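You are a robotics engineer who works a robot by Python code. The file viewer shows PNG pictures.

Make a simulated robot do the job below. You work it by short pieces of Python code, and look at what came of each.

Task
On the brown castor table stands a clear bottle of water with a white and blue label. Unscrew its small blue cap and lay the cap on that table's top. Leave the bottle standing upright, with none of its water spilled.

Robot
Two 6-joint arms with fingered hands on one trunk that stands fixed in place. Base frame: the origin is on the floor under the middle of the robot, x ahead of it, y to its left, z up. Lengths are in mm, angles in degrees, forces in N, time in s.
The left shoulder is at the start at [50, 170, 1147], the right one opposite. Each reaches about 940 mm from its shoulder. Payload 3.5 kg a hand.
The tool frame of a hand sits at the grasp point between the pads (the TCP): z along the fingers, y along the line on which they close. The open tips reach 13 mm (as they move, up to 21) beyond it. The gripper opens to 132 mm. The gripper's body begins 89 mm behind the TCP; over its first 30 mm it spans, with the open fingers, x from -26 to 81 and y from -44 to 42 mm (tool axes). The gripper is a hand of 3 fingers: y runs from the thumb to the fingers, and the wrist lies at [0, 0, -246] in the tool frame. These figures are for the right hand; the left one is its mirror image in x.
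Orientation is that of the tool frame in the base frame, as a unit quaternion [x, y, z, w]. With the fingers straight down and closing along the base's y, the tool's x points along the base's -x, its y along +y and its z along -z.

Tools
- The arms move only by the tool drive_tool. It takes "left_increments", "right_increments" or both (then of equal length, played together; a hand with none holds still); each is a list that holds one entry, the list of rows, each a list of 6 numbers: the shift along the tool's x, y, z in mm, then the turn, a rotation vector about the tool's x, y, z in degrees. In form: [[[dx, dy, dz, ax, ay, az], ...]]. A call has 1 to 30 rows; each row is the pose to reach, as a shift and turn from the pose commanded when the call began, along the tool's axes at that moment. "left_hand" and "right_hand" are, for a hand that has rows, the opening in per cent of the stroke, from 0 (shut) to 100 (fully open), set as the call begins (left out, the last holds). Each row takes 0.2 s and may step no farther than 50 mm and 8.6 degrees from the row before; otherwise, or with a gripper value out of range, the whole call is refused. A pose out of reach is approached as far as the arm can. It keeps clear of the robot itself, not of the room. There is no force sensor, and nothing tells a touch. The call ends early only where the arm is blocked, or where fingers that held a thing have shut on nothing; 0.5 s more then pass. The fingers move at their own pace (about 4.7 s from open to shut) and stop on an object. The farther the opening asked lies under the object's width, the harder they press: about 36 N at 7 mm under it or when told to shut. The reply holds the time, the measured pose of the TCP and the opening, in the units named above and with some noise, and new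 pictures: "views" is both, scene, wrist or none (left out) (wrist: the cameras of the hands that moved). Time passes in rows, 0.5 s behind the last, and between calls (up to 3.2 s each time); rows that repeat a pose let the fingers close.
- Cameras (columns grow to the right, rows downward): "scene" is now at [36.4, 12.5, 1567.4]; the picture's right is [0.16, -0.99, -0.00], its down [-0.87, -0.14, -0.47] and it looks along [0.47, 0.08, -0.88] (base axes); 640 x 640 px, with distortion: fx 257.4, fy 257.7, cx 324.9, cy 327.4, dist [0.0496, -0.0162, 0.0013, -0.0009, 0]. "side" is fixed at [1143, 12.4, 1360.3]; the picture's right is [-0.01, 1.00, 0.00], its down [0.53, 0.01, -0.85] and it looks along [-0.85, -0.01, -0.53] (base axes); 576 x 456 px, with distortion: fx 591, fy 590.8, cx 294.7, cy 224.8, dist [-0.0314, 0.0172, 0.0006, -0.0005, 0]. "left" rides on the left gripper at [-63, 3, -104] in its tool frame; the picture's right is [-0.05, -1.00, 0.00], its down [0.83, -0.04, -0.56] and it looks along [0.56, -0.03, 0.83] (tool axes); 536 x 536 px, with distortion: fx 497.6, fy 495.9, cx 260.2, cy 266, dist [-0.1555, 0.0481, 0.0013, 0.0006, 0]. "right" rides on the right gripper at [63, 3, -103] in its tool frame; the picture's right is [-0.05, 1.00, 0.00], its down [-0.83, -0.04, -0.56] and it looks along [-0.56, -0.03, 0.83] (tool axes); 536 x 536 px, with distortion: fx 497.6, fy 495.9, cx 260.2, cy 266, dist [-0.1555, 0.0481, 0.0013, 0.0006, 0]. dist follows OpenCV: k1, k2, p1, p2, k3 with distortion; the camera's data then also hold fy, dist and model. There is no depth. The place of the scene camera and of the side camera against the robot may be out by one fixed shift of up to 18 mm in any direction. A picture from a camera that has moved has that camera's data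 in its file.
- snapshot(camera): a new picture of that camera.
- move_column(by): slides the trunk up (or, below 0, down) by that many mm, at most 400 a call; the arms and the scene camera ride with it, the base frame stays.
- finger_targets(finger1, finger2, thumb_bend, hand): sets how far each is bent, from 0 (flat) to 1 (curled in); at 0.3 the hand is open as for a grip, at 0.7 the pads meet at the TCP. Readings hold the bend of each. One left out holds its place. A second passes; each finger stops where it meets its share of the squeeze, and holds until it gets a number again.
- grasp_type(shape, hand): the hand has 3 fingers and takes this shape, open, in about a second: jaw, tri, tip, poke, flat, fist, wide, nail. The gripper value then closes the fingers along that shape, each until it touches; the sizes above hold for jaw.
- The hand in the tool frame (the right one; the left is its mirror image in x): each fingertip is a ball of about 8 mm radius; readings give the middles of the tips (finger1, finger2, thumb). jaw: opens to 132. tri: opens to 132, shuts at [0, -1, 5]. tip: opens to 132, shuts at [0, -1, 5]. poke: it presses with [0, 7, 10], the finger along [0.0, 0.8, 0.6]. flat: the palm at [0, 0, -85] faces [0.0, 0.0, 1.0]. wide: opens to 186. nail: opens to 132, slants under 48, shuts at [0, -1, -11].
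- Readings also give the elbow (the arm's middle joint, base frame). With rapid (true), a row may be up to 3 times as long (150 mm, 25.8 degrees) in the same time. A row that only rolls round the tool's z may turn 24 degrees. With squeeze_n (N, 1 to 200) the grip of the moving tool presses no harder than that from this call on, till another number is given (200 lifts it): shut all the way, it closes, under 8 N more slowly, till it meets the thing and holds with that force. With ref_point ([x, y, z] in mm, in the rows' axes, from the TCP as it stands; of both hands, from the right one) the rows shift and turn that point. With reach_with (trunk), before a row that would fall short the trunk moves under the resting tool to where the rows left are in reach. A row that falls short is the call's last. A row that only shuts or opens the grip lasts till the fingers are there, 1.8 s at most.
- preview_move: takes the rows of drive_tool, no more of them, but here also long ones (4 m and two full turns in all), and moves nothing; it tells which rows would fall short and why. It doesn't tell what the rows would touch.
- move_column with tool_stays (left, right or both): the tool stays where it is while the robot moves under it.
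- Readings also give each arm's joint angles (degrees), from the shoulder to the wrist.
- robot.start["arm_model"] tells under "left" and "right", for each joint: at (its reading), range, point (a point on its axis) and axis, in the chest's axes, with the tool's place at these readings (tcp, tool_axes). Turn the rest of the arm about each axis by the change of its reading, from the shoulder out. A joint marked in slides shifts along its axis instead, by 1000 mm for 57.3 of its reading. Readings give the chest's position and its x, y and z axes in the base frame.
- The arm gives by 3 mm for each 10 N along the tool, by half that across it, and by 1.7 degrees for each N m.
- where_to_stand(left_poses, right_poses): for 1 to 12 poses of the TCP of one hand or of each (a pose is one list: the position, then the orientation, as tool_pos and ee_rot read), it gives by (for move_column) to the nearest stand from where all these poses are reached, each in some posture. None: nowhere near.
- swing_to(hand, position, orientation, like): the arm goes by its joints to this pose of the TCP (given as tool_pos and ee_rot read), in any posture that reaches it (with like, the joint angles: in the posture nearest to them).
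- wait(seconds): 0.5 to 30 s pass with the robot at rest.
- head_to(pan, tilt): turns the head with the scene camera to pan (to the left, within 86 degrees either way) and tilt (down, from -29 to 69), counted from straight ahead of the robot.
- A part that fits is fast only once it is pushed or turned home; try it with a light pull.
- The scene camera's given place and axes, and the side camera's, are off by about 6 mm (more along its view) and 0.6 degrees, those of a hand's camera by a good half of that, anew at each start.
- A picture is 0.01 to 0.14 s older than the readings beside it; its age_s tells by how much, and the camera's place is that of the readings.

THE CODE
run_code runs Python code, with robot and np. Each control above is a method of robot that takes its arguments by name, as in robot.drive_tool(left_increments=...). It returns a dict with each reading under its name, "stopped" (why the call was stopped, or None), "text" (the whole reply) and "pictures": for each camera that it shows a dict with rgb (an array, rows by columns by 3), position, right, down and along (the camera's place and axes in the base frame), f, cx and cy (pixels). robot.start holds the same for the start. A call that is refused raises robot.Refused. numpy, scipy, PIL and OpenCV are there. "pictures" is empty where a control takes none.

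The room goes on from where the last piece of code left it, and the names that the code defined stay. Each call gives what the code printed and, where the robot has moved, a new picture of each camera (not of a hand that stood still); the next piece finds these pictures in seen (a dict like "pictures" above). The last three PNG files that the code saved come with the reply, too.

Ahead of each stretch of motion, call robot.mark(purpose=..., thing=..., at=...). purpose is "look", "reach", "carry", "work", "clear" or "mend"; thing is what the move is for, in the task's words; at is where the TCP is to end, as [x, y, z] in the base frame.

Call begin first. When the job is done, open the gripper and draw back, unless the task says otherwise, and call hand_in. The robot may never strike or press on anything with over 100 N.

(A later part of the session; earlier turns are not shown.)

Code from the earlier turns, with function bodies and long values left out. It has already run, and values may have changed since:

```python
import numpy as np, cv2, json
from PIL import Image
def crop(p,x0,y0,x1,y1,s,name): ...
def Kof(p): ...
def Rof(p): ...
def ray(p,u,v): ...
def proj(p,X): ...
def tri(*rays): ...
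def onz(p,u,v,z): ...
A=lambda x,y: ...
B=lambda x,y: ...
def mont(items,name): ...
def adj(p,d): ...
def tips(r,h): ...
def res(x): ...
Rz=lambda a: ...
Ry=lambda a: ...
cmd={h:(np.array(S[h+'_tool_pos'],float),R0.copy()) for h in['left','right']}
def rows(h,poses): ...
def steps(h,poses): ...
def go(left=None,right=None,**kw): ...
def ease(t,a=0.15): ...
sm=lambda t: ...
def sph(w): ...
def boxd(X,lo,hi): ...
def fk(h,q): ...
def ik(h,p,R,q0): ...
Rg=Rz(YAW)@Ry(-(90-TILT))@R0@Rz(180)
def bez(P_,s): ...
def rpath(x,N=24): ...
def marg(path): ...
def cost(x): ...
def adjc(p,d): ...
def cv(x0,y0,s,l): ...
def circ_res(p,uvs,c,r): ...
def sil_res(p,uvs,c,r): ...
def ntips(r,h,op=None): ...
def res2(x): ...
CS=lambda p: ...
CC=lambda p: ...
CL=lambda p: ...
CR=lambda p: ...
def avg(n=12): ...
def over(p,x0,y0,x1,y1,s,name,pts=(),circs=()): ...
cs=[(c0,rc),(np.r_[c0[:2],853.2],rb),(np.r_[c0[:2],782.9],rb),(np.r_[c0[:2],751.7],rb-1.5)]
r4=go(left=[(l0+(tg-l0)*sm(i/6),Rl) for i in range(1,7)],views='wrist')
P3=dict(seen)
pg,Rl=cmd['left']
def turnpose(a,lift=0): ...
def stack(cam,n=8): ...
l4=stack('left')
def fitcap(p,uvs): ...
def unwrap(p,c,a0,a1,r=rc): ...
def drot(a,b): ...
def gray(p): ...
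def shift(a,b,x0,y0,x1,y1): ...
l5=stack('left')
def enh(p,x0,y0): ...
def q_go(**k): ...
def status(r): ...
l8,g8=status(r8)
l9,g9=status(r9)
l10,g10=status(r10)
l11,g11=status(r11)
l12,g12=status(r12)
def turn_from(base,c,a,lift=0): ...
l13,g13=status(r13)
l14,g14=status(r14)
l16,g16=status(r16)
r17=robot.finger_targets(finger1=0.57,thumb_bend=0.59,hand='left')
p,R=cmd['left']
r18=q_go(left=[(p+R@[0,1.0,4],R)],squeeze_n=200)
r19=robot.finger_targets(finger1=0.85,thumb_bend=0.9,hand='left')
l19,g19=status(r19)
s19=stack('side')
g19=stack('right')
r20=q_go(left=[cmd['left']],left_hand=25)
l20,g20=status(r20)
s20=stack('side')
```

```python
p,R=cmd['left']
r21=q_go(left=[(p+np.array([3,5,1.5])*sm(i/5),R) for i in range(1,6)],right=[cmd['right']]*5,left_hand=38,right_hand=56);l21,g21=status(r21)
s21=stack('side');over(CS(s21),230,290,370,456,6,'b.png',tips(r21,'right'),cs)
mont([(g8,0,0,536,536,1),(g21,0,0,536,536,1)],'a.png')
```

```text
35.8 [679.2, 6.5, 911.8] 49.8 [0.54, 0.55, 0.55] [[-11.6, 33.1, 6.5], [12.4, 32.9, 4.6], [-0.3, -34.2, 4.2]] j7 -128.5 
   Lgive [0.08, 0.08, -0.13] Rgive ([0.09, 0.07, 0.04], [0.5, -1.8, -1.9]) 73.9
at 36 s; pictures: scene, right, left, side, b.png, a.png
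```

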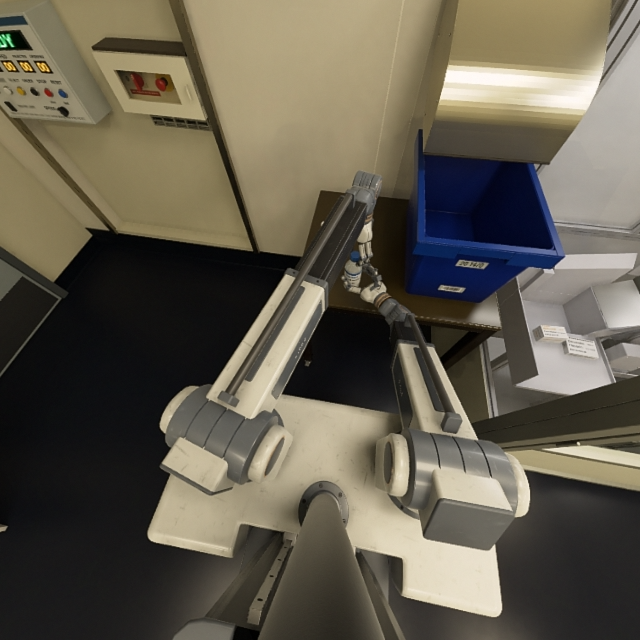

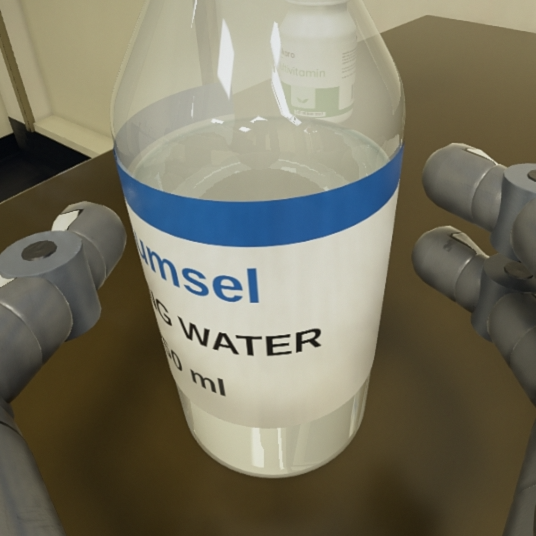

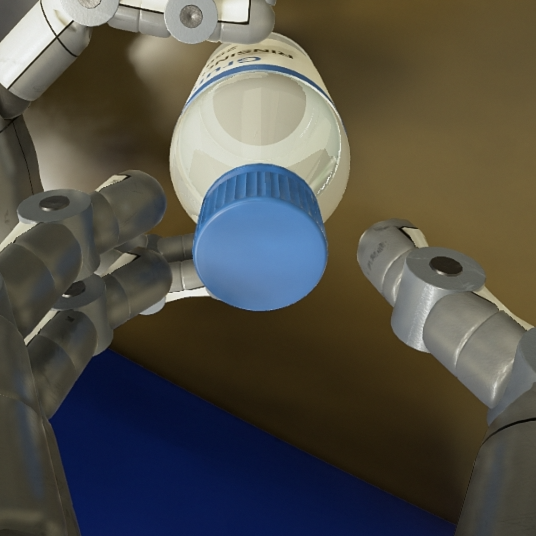

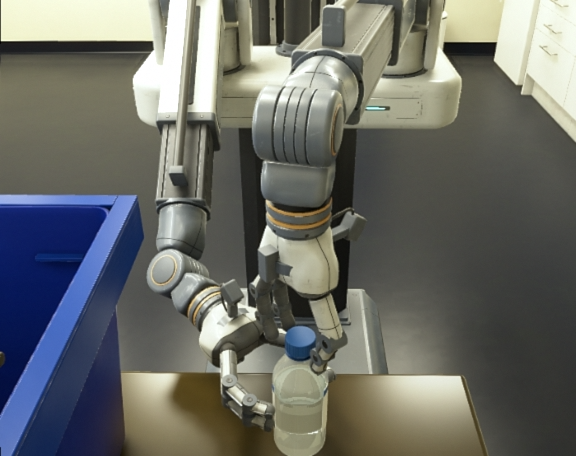

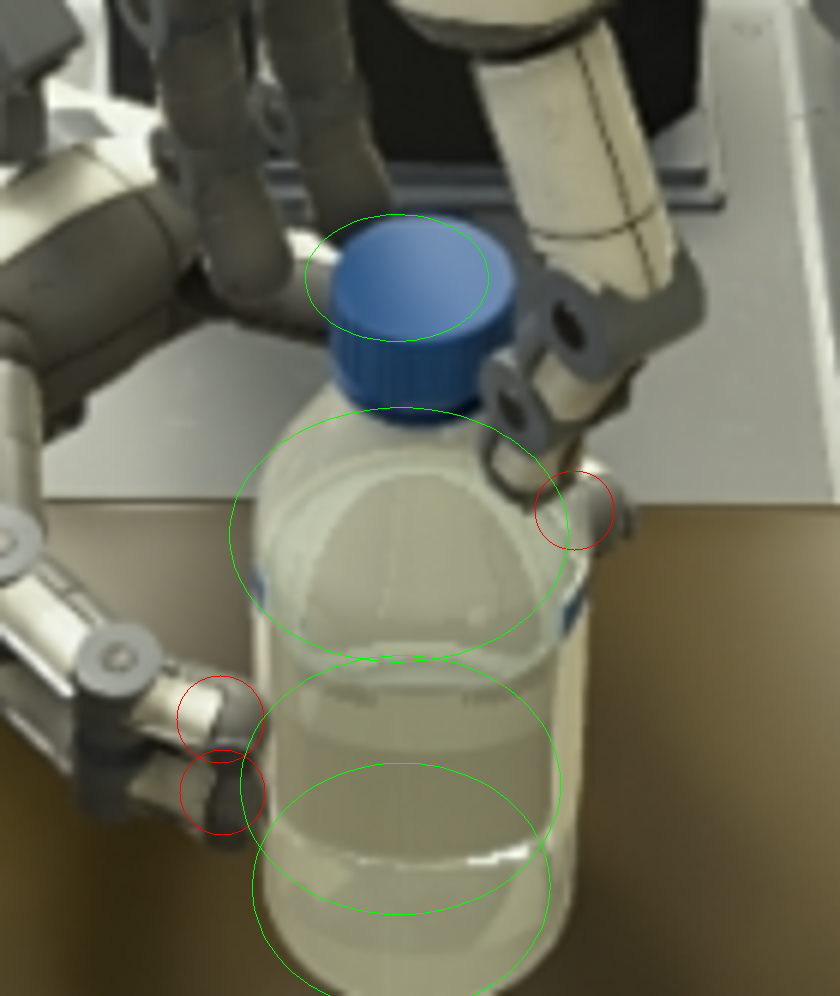

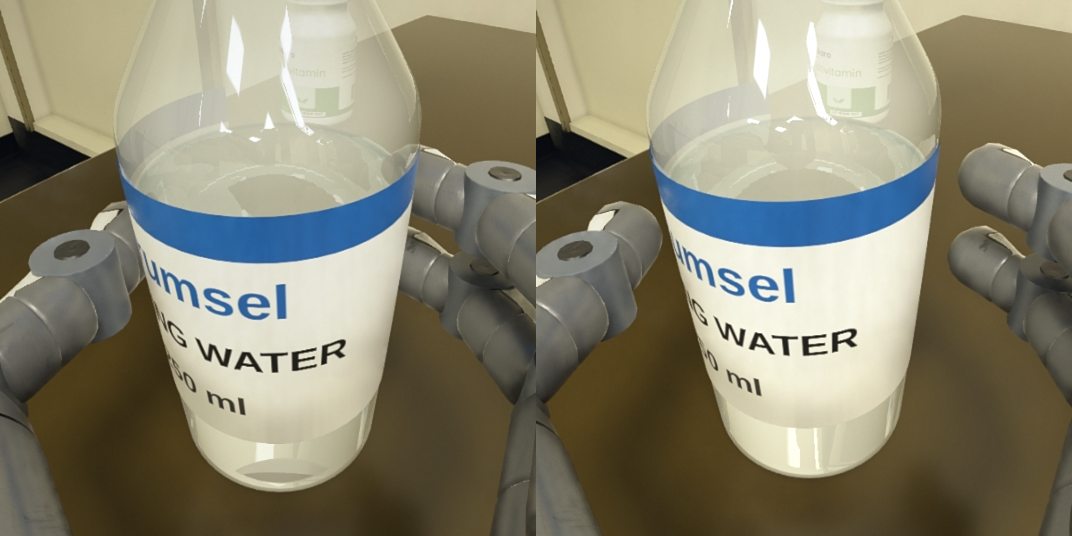

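```python
p,R=cmd['left'];q0=cmd['right'][0];q1=np.array([675.3,7.2,836.])
capc=p+R@[-2.8,1.1,0]      # cap axis in the left's commanded frame
pB=capc-Rl@[-1.7,2.4,0];pB[2]=912.2;print(p,pB)
robot.mark(purpose='mend',thing='clear bottle of water',at=q1.tolist())
r22=q_go(left=[(p+(pB-p)*s,Rz(33*(1-s))@Rl) for s in(0.14,0.38,0.62,0.86,1)],right=[(q0+(q1-q0)*s,Rg) for s in(0.14,0.38,0.62,0.86,1)]);l22,g22=status(r22)
r23=q_go(right=[cmd['right']],right_hand=0,squeeze_n=200);l23,g23=status(r23);print(r23['right_tool_pos'],r23['right_fingertips'])
r24=q_go(right=[(q1-[0,0,3],Rg)]);l24,g24=status(r24);print(r24['right_tool_pos'],r24['right_fingertips'])
print('cap vs l5',shift(l5,l24,205,275,310,310))
mont([(l5,130,130,270,200,2),(l24,130,130,270,200,2)],'b.png')
```

```text
[680.1   7.7 910. ] [680.1   7.7 912.2]
37.3 [679.9, 8.1, 914.4] 49.8 [0.54, 0.55, 0.55] [[-11.6, 33.1, 6.5], [12.4, 32.9, 4.6], [-0.3, -34.2, 4.2]] j7 -161.8 
   Lgive [-0.27, -0.33, -0.43] Rgive ([0.09, -0.03, 0.05], [0.8, 4.5, 9.3]) 73.9
38.7 [679.8, 7.9, 913.9] 49.8 [0.54, 0.55, 0.55] [[-11.6, 33.1, 6.5], [12.4, 32.9, 4.6], [-0.3, -34.2, 4.2]] j7 -161.5 
   Lgive [-0.01, 0.02, -0.24] Rgive ([0.1, -0.01, 0.06], [0.9, 4.7, 9.1]) 53.4
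[674.7, 8.4, 837.5] [[12.2, 35.3, 5.3], [-12.6, 35.3, 5.2], [-0.2, -35.0, 3.0]]
39.3 [679.5, 7.8, 914.2] 49.8 [0.54, 0.55, 0.55] [[-11.6, 33.1, 6.5], [12.4, 32.9, 4.6], [-0.3, -34.2, 4.2]] j7 -161.5 
   Lgive [-0.01, -0.01, -0.24] Rgive ([0.13, -0.06, 0.09], [0.7, 3.2, 7.8]) 53.1
[675.0, 7.0, 837.1] [[12.2, 35.3, 5.3], [-12.6, 35.3, 5.2], [-0.2, -35.0, 3.0]]
cap vs l5 [12.0, -5.79]
at 39 s; pictures: scene, right, left, side, b.png
```

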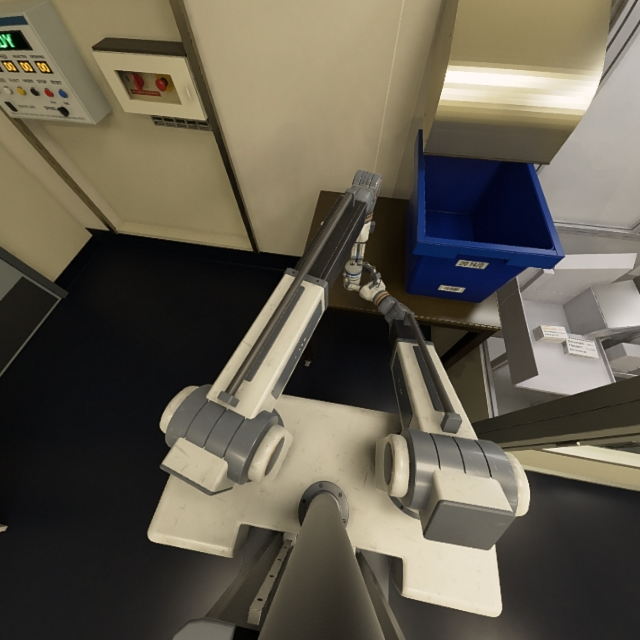

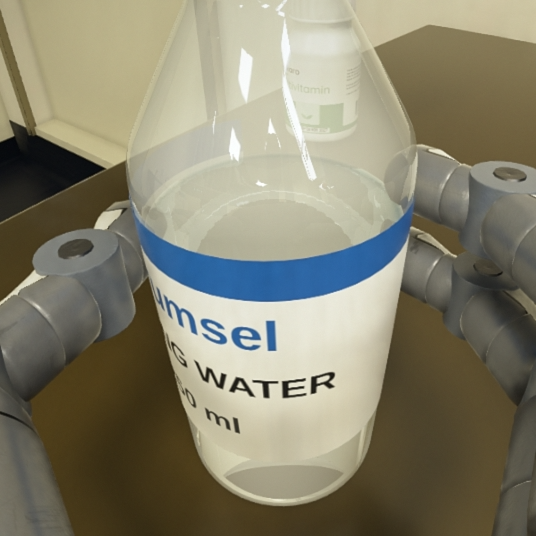

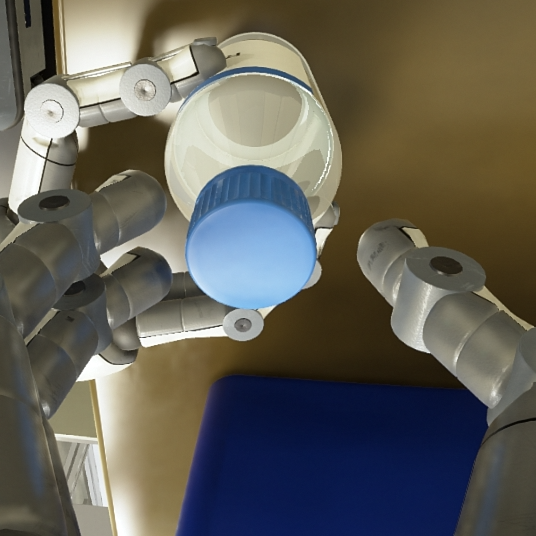

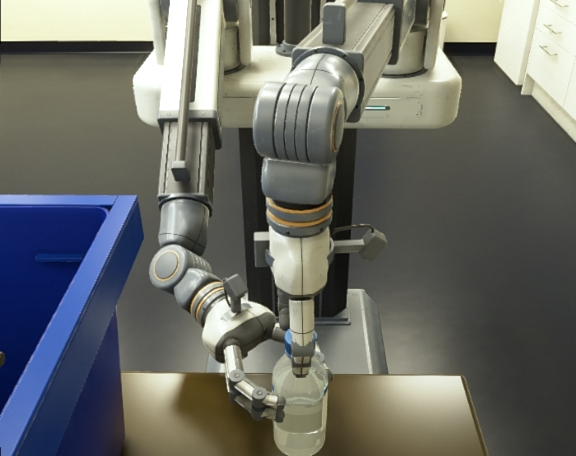

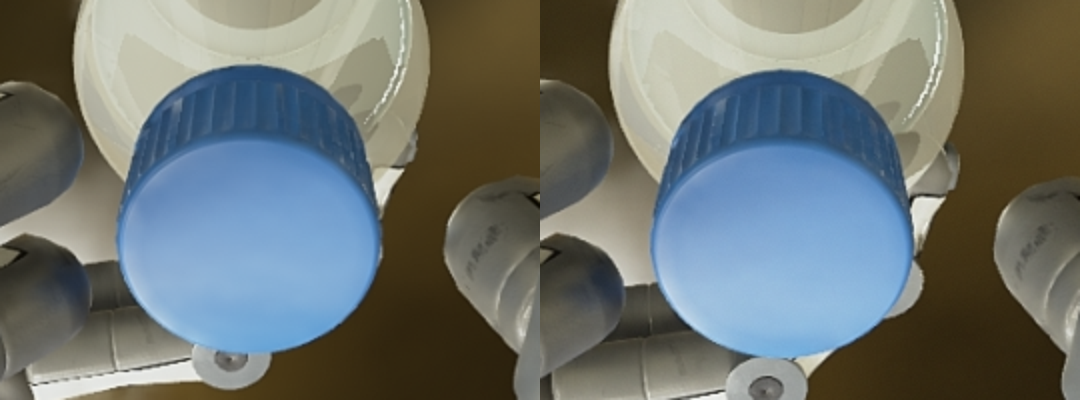

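```python
p,R=cmd['left']
robot.mark(purpose='work',thing='small blue cap',at=[679,7,914])
p1=p+R@[1.0,0.7,0]
r25=q_go(left=[(p1,R),(p1,R)],left_hand=0,squeeze_n=200);l25,g25=status(r25)
assert r25['left_opening']<28
r26=q_go(left=[(p1,Rz(4)@R),(p1,Rz(27.5)@R)]);l26,g26=status(r26)
Image.fromarray(np.vstack([enh(l,183,y)[:480] for l,y in((l25,148),(l26,140))])).save('b.png')
mont([(g25,0,0,536,536,1),(g26,0,0,536,536,1)],'a.png')
```

```text
40.2 [678.9, 5.3, 915.1] 29.6 [0.6, 0.61, 0.61] [[-12.0, 24.4, 6.3], [12.1, 24.0, 4.7], [-0.2, -24.2, 4.9]] j7 -161.4 
   Lgive [-0.01, 0.11, -0.23] Rgive ([0.14, -0.07, 0.07], [0.7, 3.2, 7.8]) 53.1
Traceback (most recent call last):
  File "code33", line 6, in <module>
    assert r25['left_opening']<28
           ^^^^^^^^^^^^^^^^^^^^^^
AssertionError
at 40 s; pictures: scene, left, side
```

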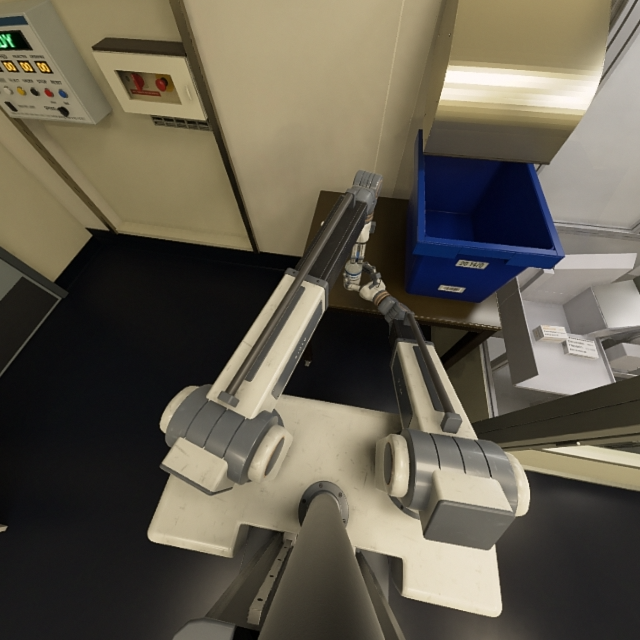

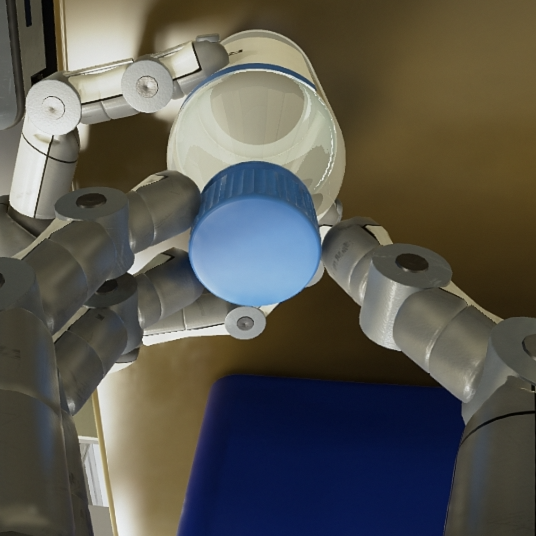

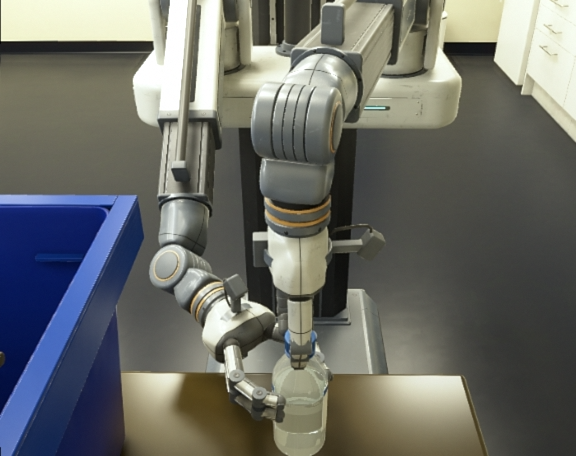

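```python
r25=robot.wait(seconds=1.0);l25,g25=status(r25)
assert r25['left_opening']<28
r26=q_go(left=[(p1,Rz(4)@R),(p1,Rz(27.5)@R)]);l26,g26=status(r26)
Image.fromarray(np.vstack([enh(l,183,y)[:480] for l,y in((l25,148),(l26,140))])).save('b.png')
mont([(g25,0,0,536,536,1),(g26,0,0,536,536,1)],'a.png')
```

```text
41.3 [678.4, 4.7, 914.0] 25.1 [0.61, 0.64, 0.63] [[-12.1, 22.2, 5.4], [11.9, 17.4, 4.2], [-0.3, -18.7, 2.3]] j7 -161.4 
   Lgive [-0.0, 0.13, -0.17] Rgive ([0.11, -0.09, 0.12], [0.7, 3.3, 7.8]) 53.1
42.2 [679.3, 5.7, 912.9] 21.4 [0.6, 0.73, 0.64] [[-12.3, 23.5, 4.8], [11.3, 2.9, -0.4], [-0.3, -15.7, 1.4]] j7 -134.4 
   Lgive [-0.25, 0.15, -0.74] Rgive ([-0.17, -0.55, 0.85], [-0.8, 4.5, 8.7]) 53.0
at 42 s; pictures: scene, right, left, side, b.png, a.png
```

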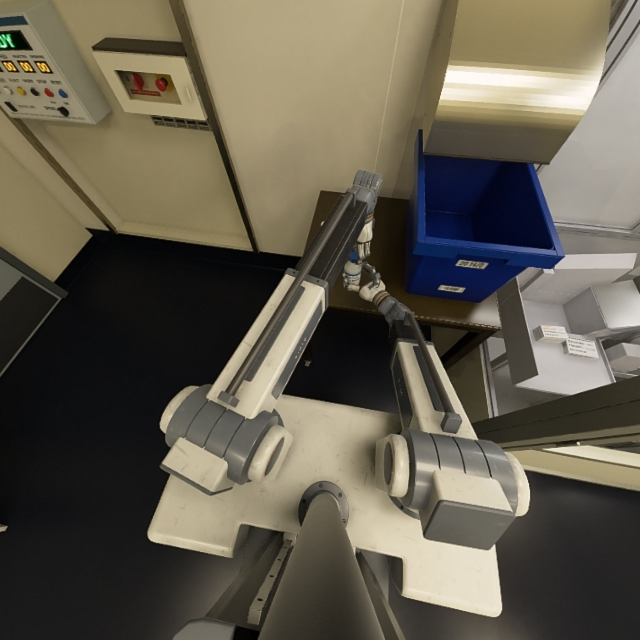

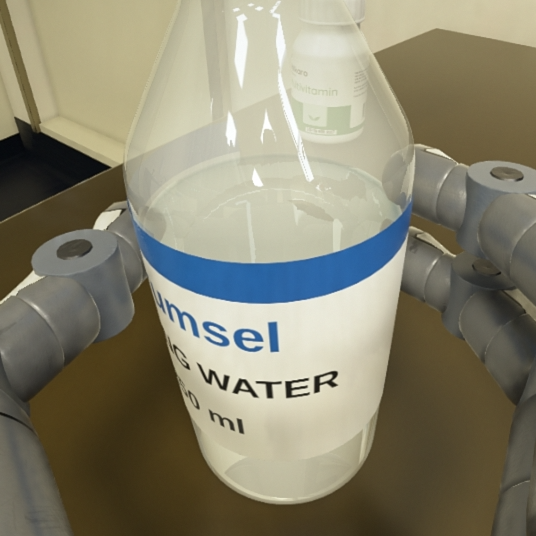

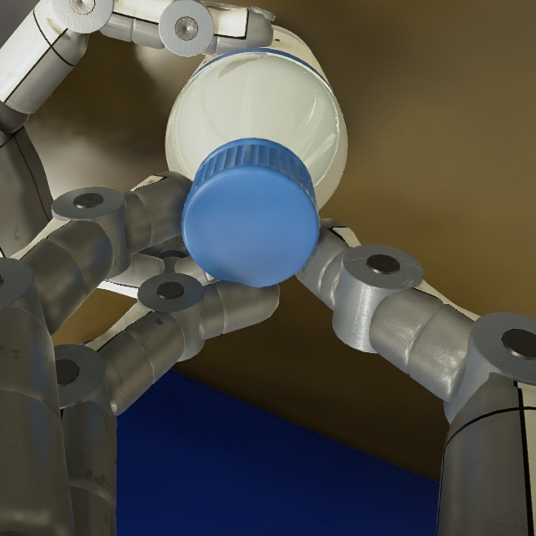

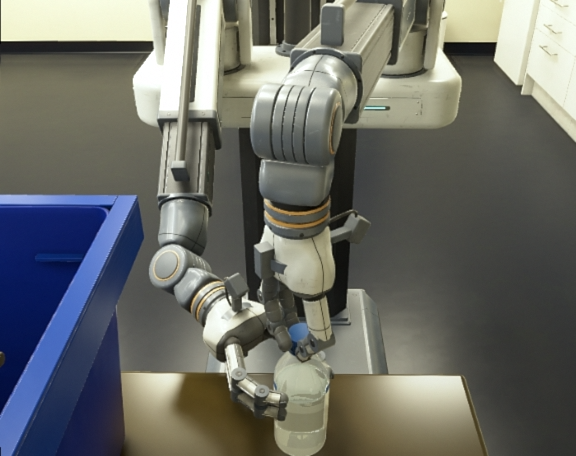

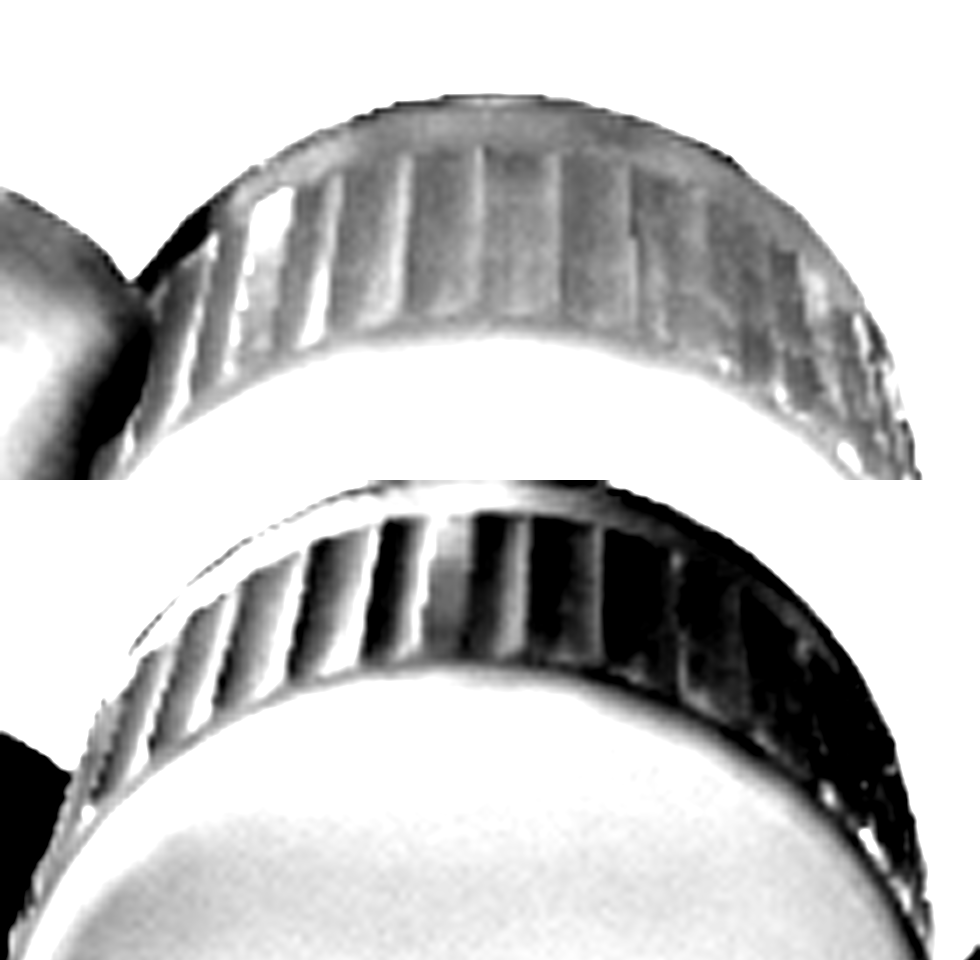

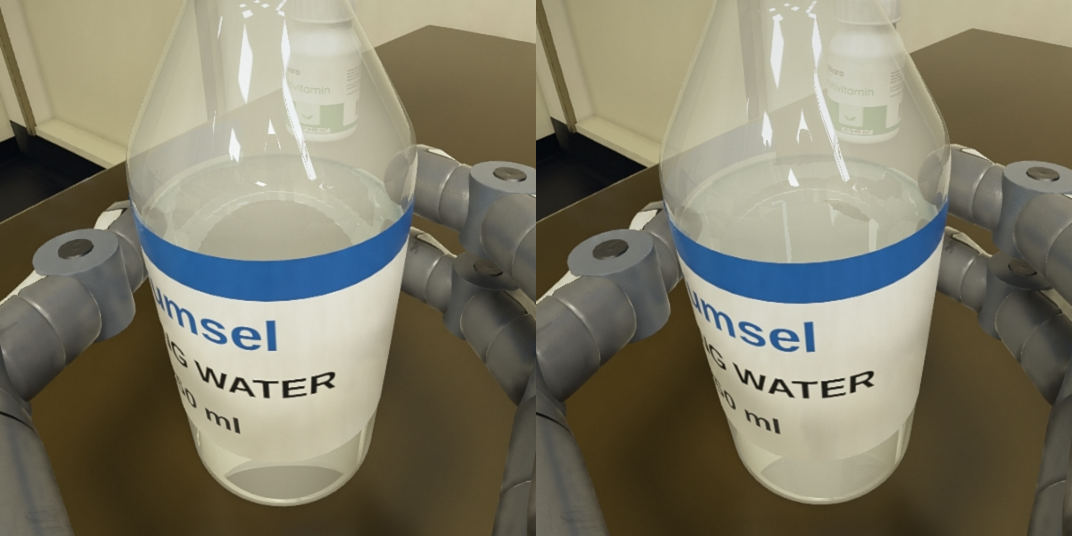

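```python
r27=robot.wait(seconds=1.0);l27,g27=status(r27)
for n,gg in(('26',g26),('27',g27)):print(n,shift(g25,gg,5,95,95,165),shift(g25,gg,180,310,345,440))
for n,gg in(('9',g9),('10',g10),('11',g11),('12',g12),('13',g13),('14',g14)):print(n,shift(g8,gg,5,90,95,160),gg['age_s'])
mont([(l26,130,110,270,220,2),(l27,130,110,270,220,2)],'b.png')
```

```text
43.2 [679.3, 5.8, 913.1] 21.0 [0.6, 0.73, 0.65] [[-12.3, 23.5, 4.8], [12.2, 4.3, 0.2], [-0.3, -15.7, 1.4]] j7 -134.4 
   Lgive [-0.32, 0.24, -0.67] Rgive ([-0.24, -0.65, 0.81], [-1.1, 4.6, 8.7]) 53.0
26 [4.44, -2.59] [2.52, 1.01]
27 [3.6, -2.76] [2.17, 0.99]
9 [5.65, -0.53] 0.045
10 [7.39, -2.17] 0.048
11 [8.23, -3.39] 0.051
12 [3.58, -2.6] 0.038
13 [3.0, -3.18] 0.041
14 [0.52, 0.34] 0.031
at 43 s; pictures: scene, side, b.png
```

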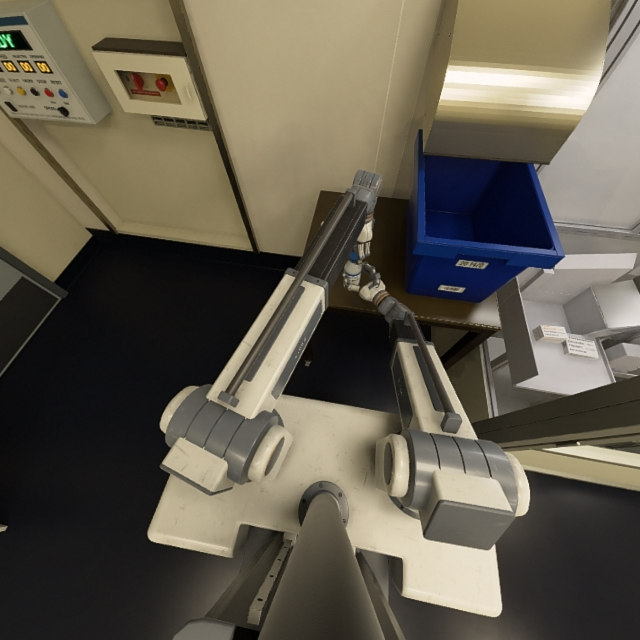

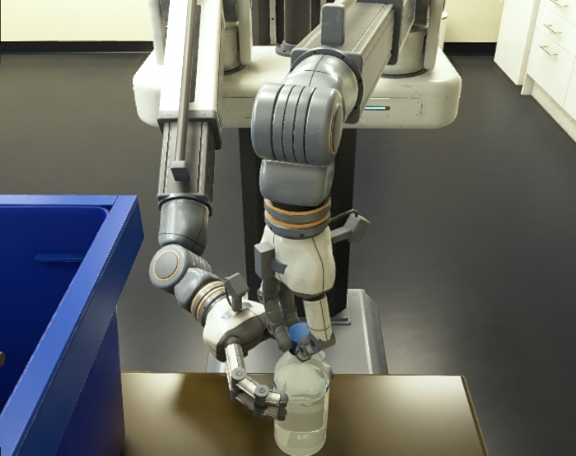

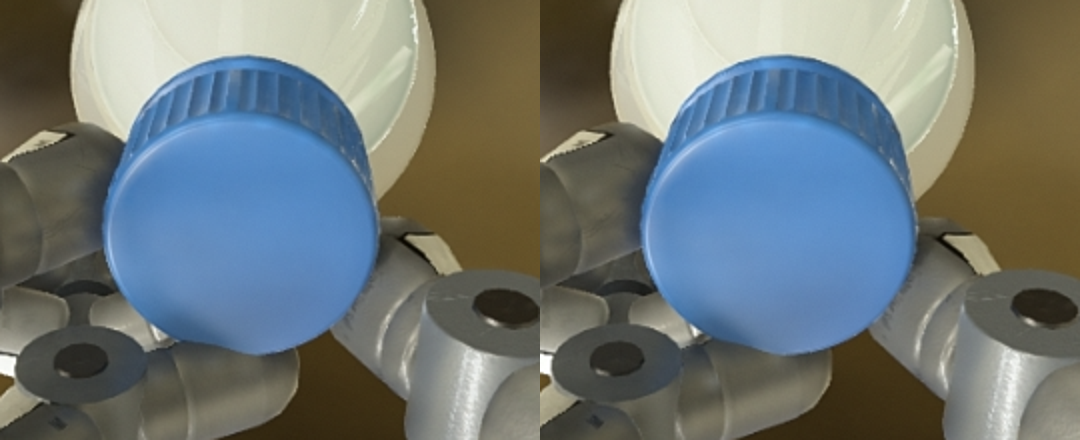

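```python
def capmask(p):
    im=np.asarray(p['rgb']).astype(float);m=((im[...,2]-im[...,0]>45)&(im[...,1]>45)).astype(np.uint8);m[:120]=0;m[350:]=0
    m=cv2.morphologyEx(m,cv2.MORPH_OPEN,np.ones((5,5)));n,lab,st,_=cv2.connectedComponentsWithStats(m);k=1+np.argmax(st[1:,4]);return st[k][:4]
L_={'r5':P3['left'],'r6':l4,'8':l8,'9':l9,'10':l10,'11':l11,'12':l12,'13':l13,'16':l16,'25':l25,'26':l26,'27':l27}
ims=[]
for k,l in L_.items():
    x,y,w,h=capmask(l);print(k,'col',x+w/2,'w',w,'top',y,'bottom',y+h)
    im=np.asarray(l['rgb']).astype(np.uint8)[130:420].copy();cv2.putText(im,k,(420,40),0,1,(255,255,0),2);ims.append(im)
Image.fromarray(np.vstack([np.hstack(ims[i:i+3]) for i in range(0,12,3)])).save('a.png')
```

```text
r5 col 255.0 w 132 top 173 bottom 317
r6 col 250.0 w 126 top 211 bottom 345
8 col 252.5 w 133 top 165 bottom 309
9 col 252.5 w 131 top 165 bottom 309
10 col 254.0 w 132 top 159 bottom 304
11 col 254.5 w 133 top 152 bottom 297
12 col 257.0 w 134 top 139 bottom 282
13 col 249.5 w 133 top 133 bottom 276
16 col 243.0 w 134 top 148 bottom 294
25 col 253.5 w 133 top 162 bottom 307
26 col 250.0 w 138 top 138 bottom 287
27 col 249.0 w 138 top 138 bottom 287
at 43 s; pictures: a.png
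```

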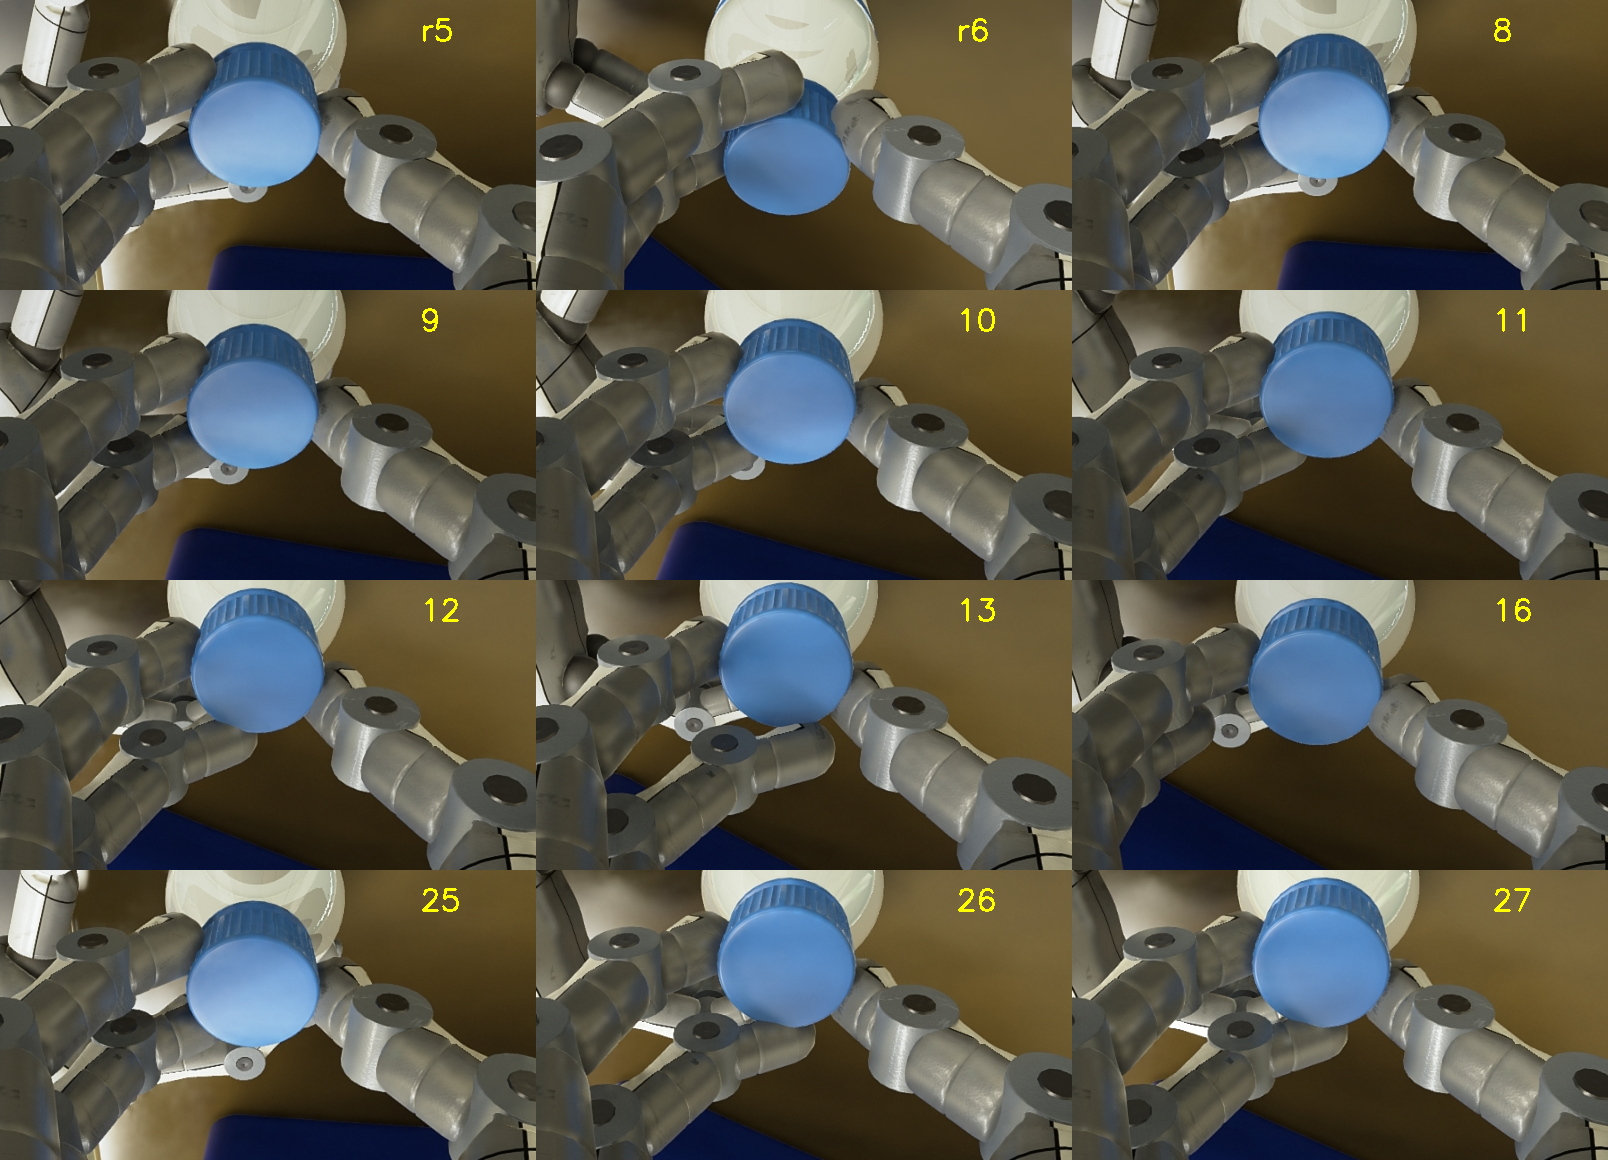

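```python
robot.mark(purpose='mend',thing='small blue cap',at=[677,12,914])
ra=q_go(left=[cmd['left']],left_hand=36);status(ra)
capc=p1+Rl@[-3.4,2.3,0]
R2=Rz(120)@Rl;pB=capc-R2@[-2.0,2.3,0];pB[2]=911.5
N=12
r28=q_go(left=[(p1+(pB-p1)*ease(i/N,.09),Rz(27.5+92.5*ease(i/N,.09))@Rl) for i in range(1,N+1)]);l28,g28=status(r28)
print(capmask(l28),capmask(l5),capmask(r4['pictures']['left']))
crop(stack('side'),220,230,400,420,5,'b.png')
```

```text
44.6 [678.0, 6.5, 913.5] 48.6 [0.55, 0.55, 0.56] [[-11.7, 32.3, 5.8], [11.6, 32.5, 5.4], [-0.3, -32.0, 4.1]] j7 -134.1 
   Lgive [-0.12, 0.03, -0.29] Rgive ([0.22, -0.06, 0.05], [0.1, 3.6, 8.2]) 52.8
47.4 [676.1, 12.9, 913.9] 47.9 [0.55, 0.56, 0.56] [[-11.7, 32.3, 5.8], [12.7, 32.2, 4.3], [-0.3, -32.0, 4.1]] j7 -42.0 
   Lgive [-0.23, 0.26, -0.24] Rgive ([0.22, -0.05, 0.07], [0.1, 3.5, 8.2]) 52.8
[191 164 132 145] [188 163 132 144] [191 173 132 144]
at 47 s; pictures: scene, right, left, side, b.png
```

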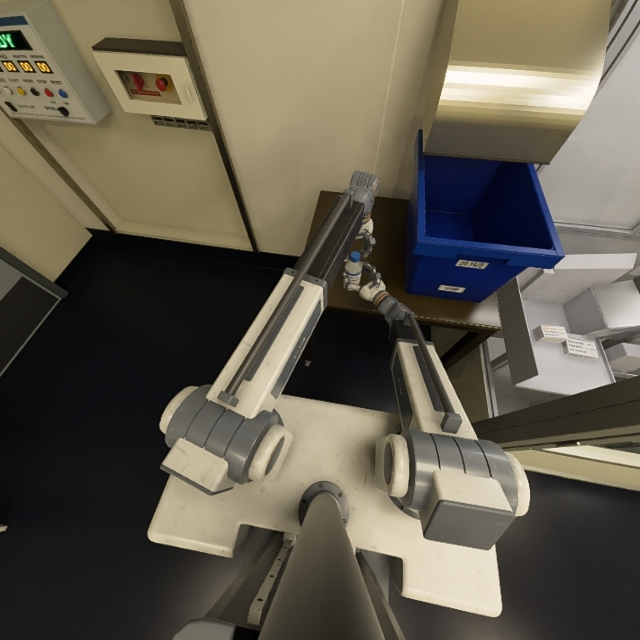

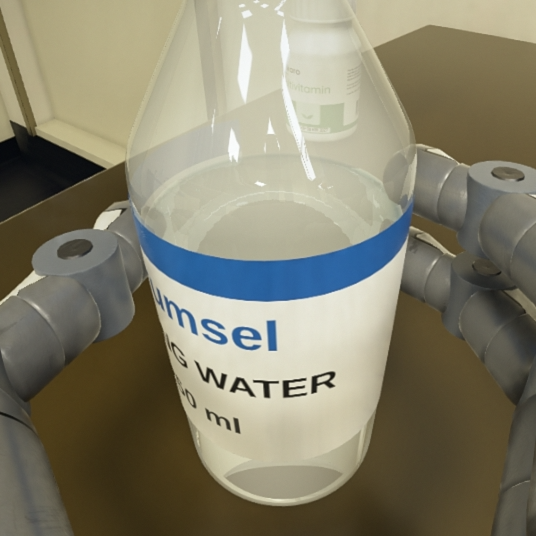

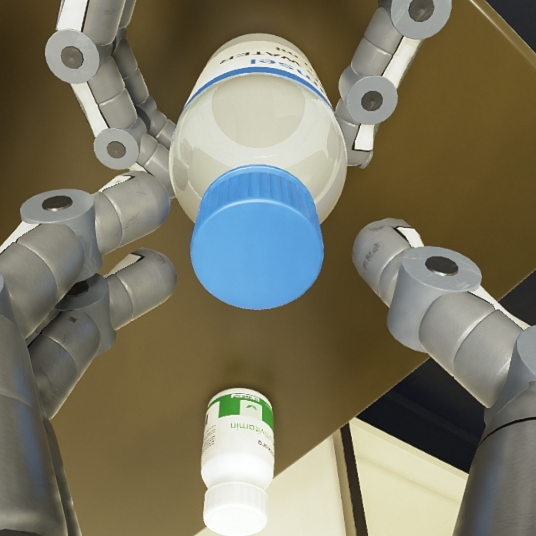

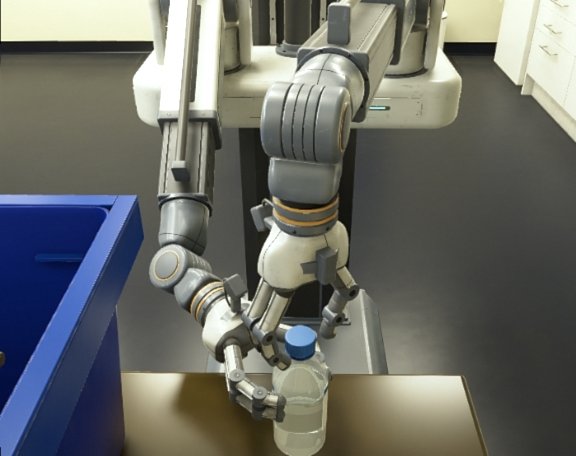

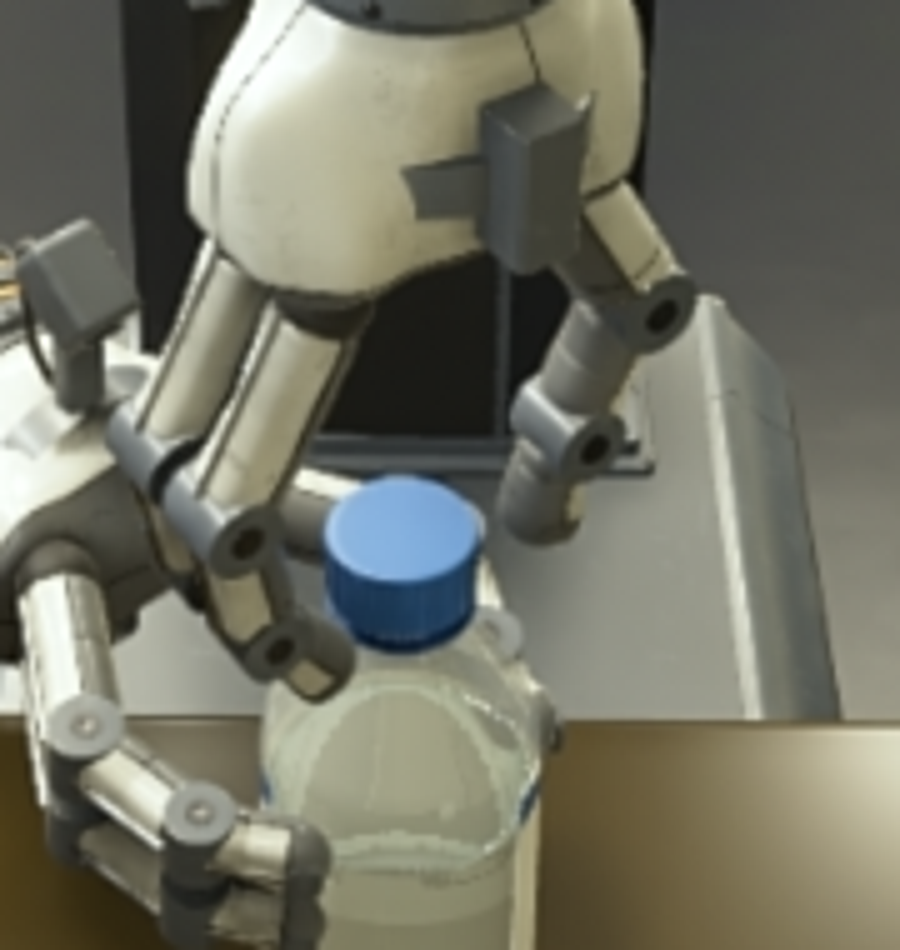

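```python
robot.mark(purpose='work',thing='small blue cap',at=[676,13,914])
r29=q_go(left=[cmd['left']],left_hand=0);l29,g29=status(r29)
r30=robot.finger_targets(finger1=0.85,finger2=0.85,thumb_bend=0.8,hand='left');l30,g30=status(r30)
print(capmask(l29),capmask(l30))
mont([(l29,0,130,536,290,1),(l30,0,130,536,290,1)],'b.png')
```

```text
49.3 [676.1, 12.9, 913.5] 25.0 [0.62, 0.64, 0.63] [[-12.0, 22.6, 4.6], [12.4, 18.9, 5.4], [0.1, -19.0, 3.3]] j7 -42.1 
   Lgive [-0.26, 0.25, -0.35] Rgive ([0.25, -0.02, -0.01], [0.2, 3.2, 8.2]) 52.8
50.3 [676.4, 11.1, 914.8] 27.3 [0.62, 0.64, 0.66] [[-12.1, 21.4, 6.9], [12.0, 18.0, 5.1], [0.1, -19.9, 6.5]] j7 -41.9 
   Lgive [0.04, -0.04, -0.22] Rgive ([0.17, -0.11, -0.02], [-0.1, 3.5, 8.2]) 52.8
[189 164 133 145] [193 162 132 144]
at 50 s; pictures: scene, left, side, b.png
```

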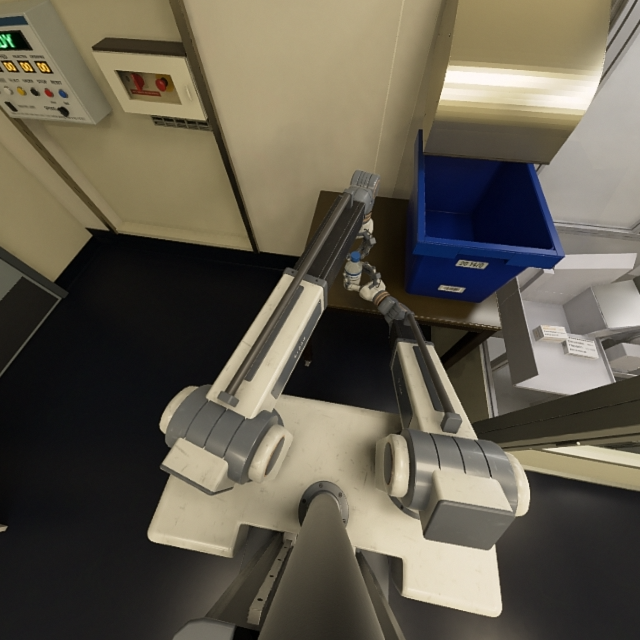

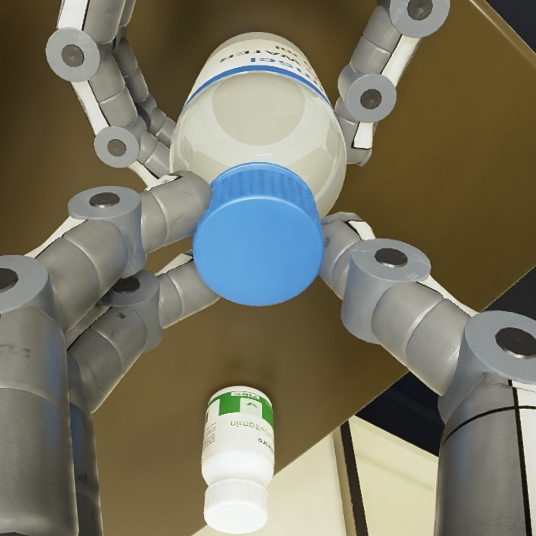

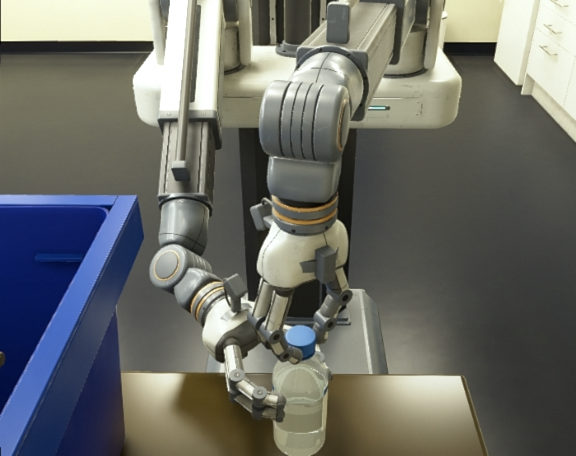

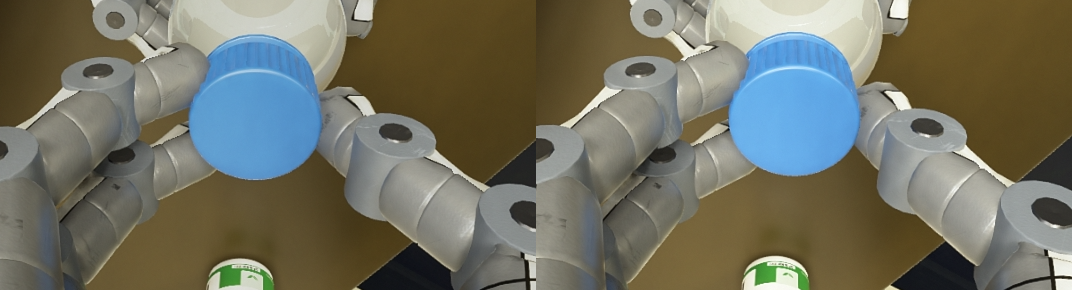

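```python
b0=cmd['left'];cc_=[-2.3,1.5,0]
r31=q_go(left=[turn_from(b0,cc_,a) for a in(4,10)]);l31,g31=status(r31)
def enh2(p):
    x,y,w,h=capmask(p);x0=int(x+w/2-70);y0=y-4
    g=np.asarray(p['rgb']).astype(np.float32)[y0:y0+50,x0:x0+140,:2].mean(2);g=cv2.resize(g,None,fx=7,fy=7,interpolation=cv2.INTER_CUBIC)
    return np.clip((g-cv2.blur(g,(75,1)))*9+128,0,255).astype(np.uint8)
print(capmask(l31),shift(g30,g31,180,310,345,440))
Image.fromarray(np.vstack([enh2(l) for l in(l30,l31)])).save('b.png')
```

```text
51.1 [676.1, 11.5, 915.0] 27.2 [0.62, 0.64, 0.66] [[-12.1, 21.4, 6.9], [12.0, 18.0, 5.1], [0.1, -19.9, 6.5]] j7 -32.5 
   Lgive [-0.15, 0.27, -0.65] Rgive ([0.1, -0.16, 0.5], [0.6, 3.3, 8.0]) 52.8
[193 162 132 144] [2.38, 0.13]
at 51 s; pictures: scene, left, side, b.png
```

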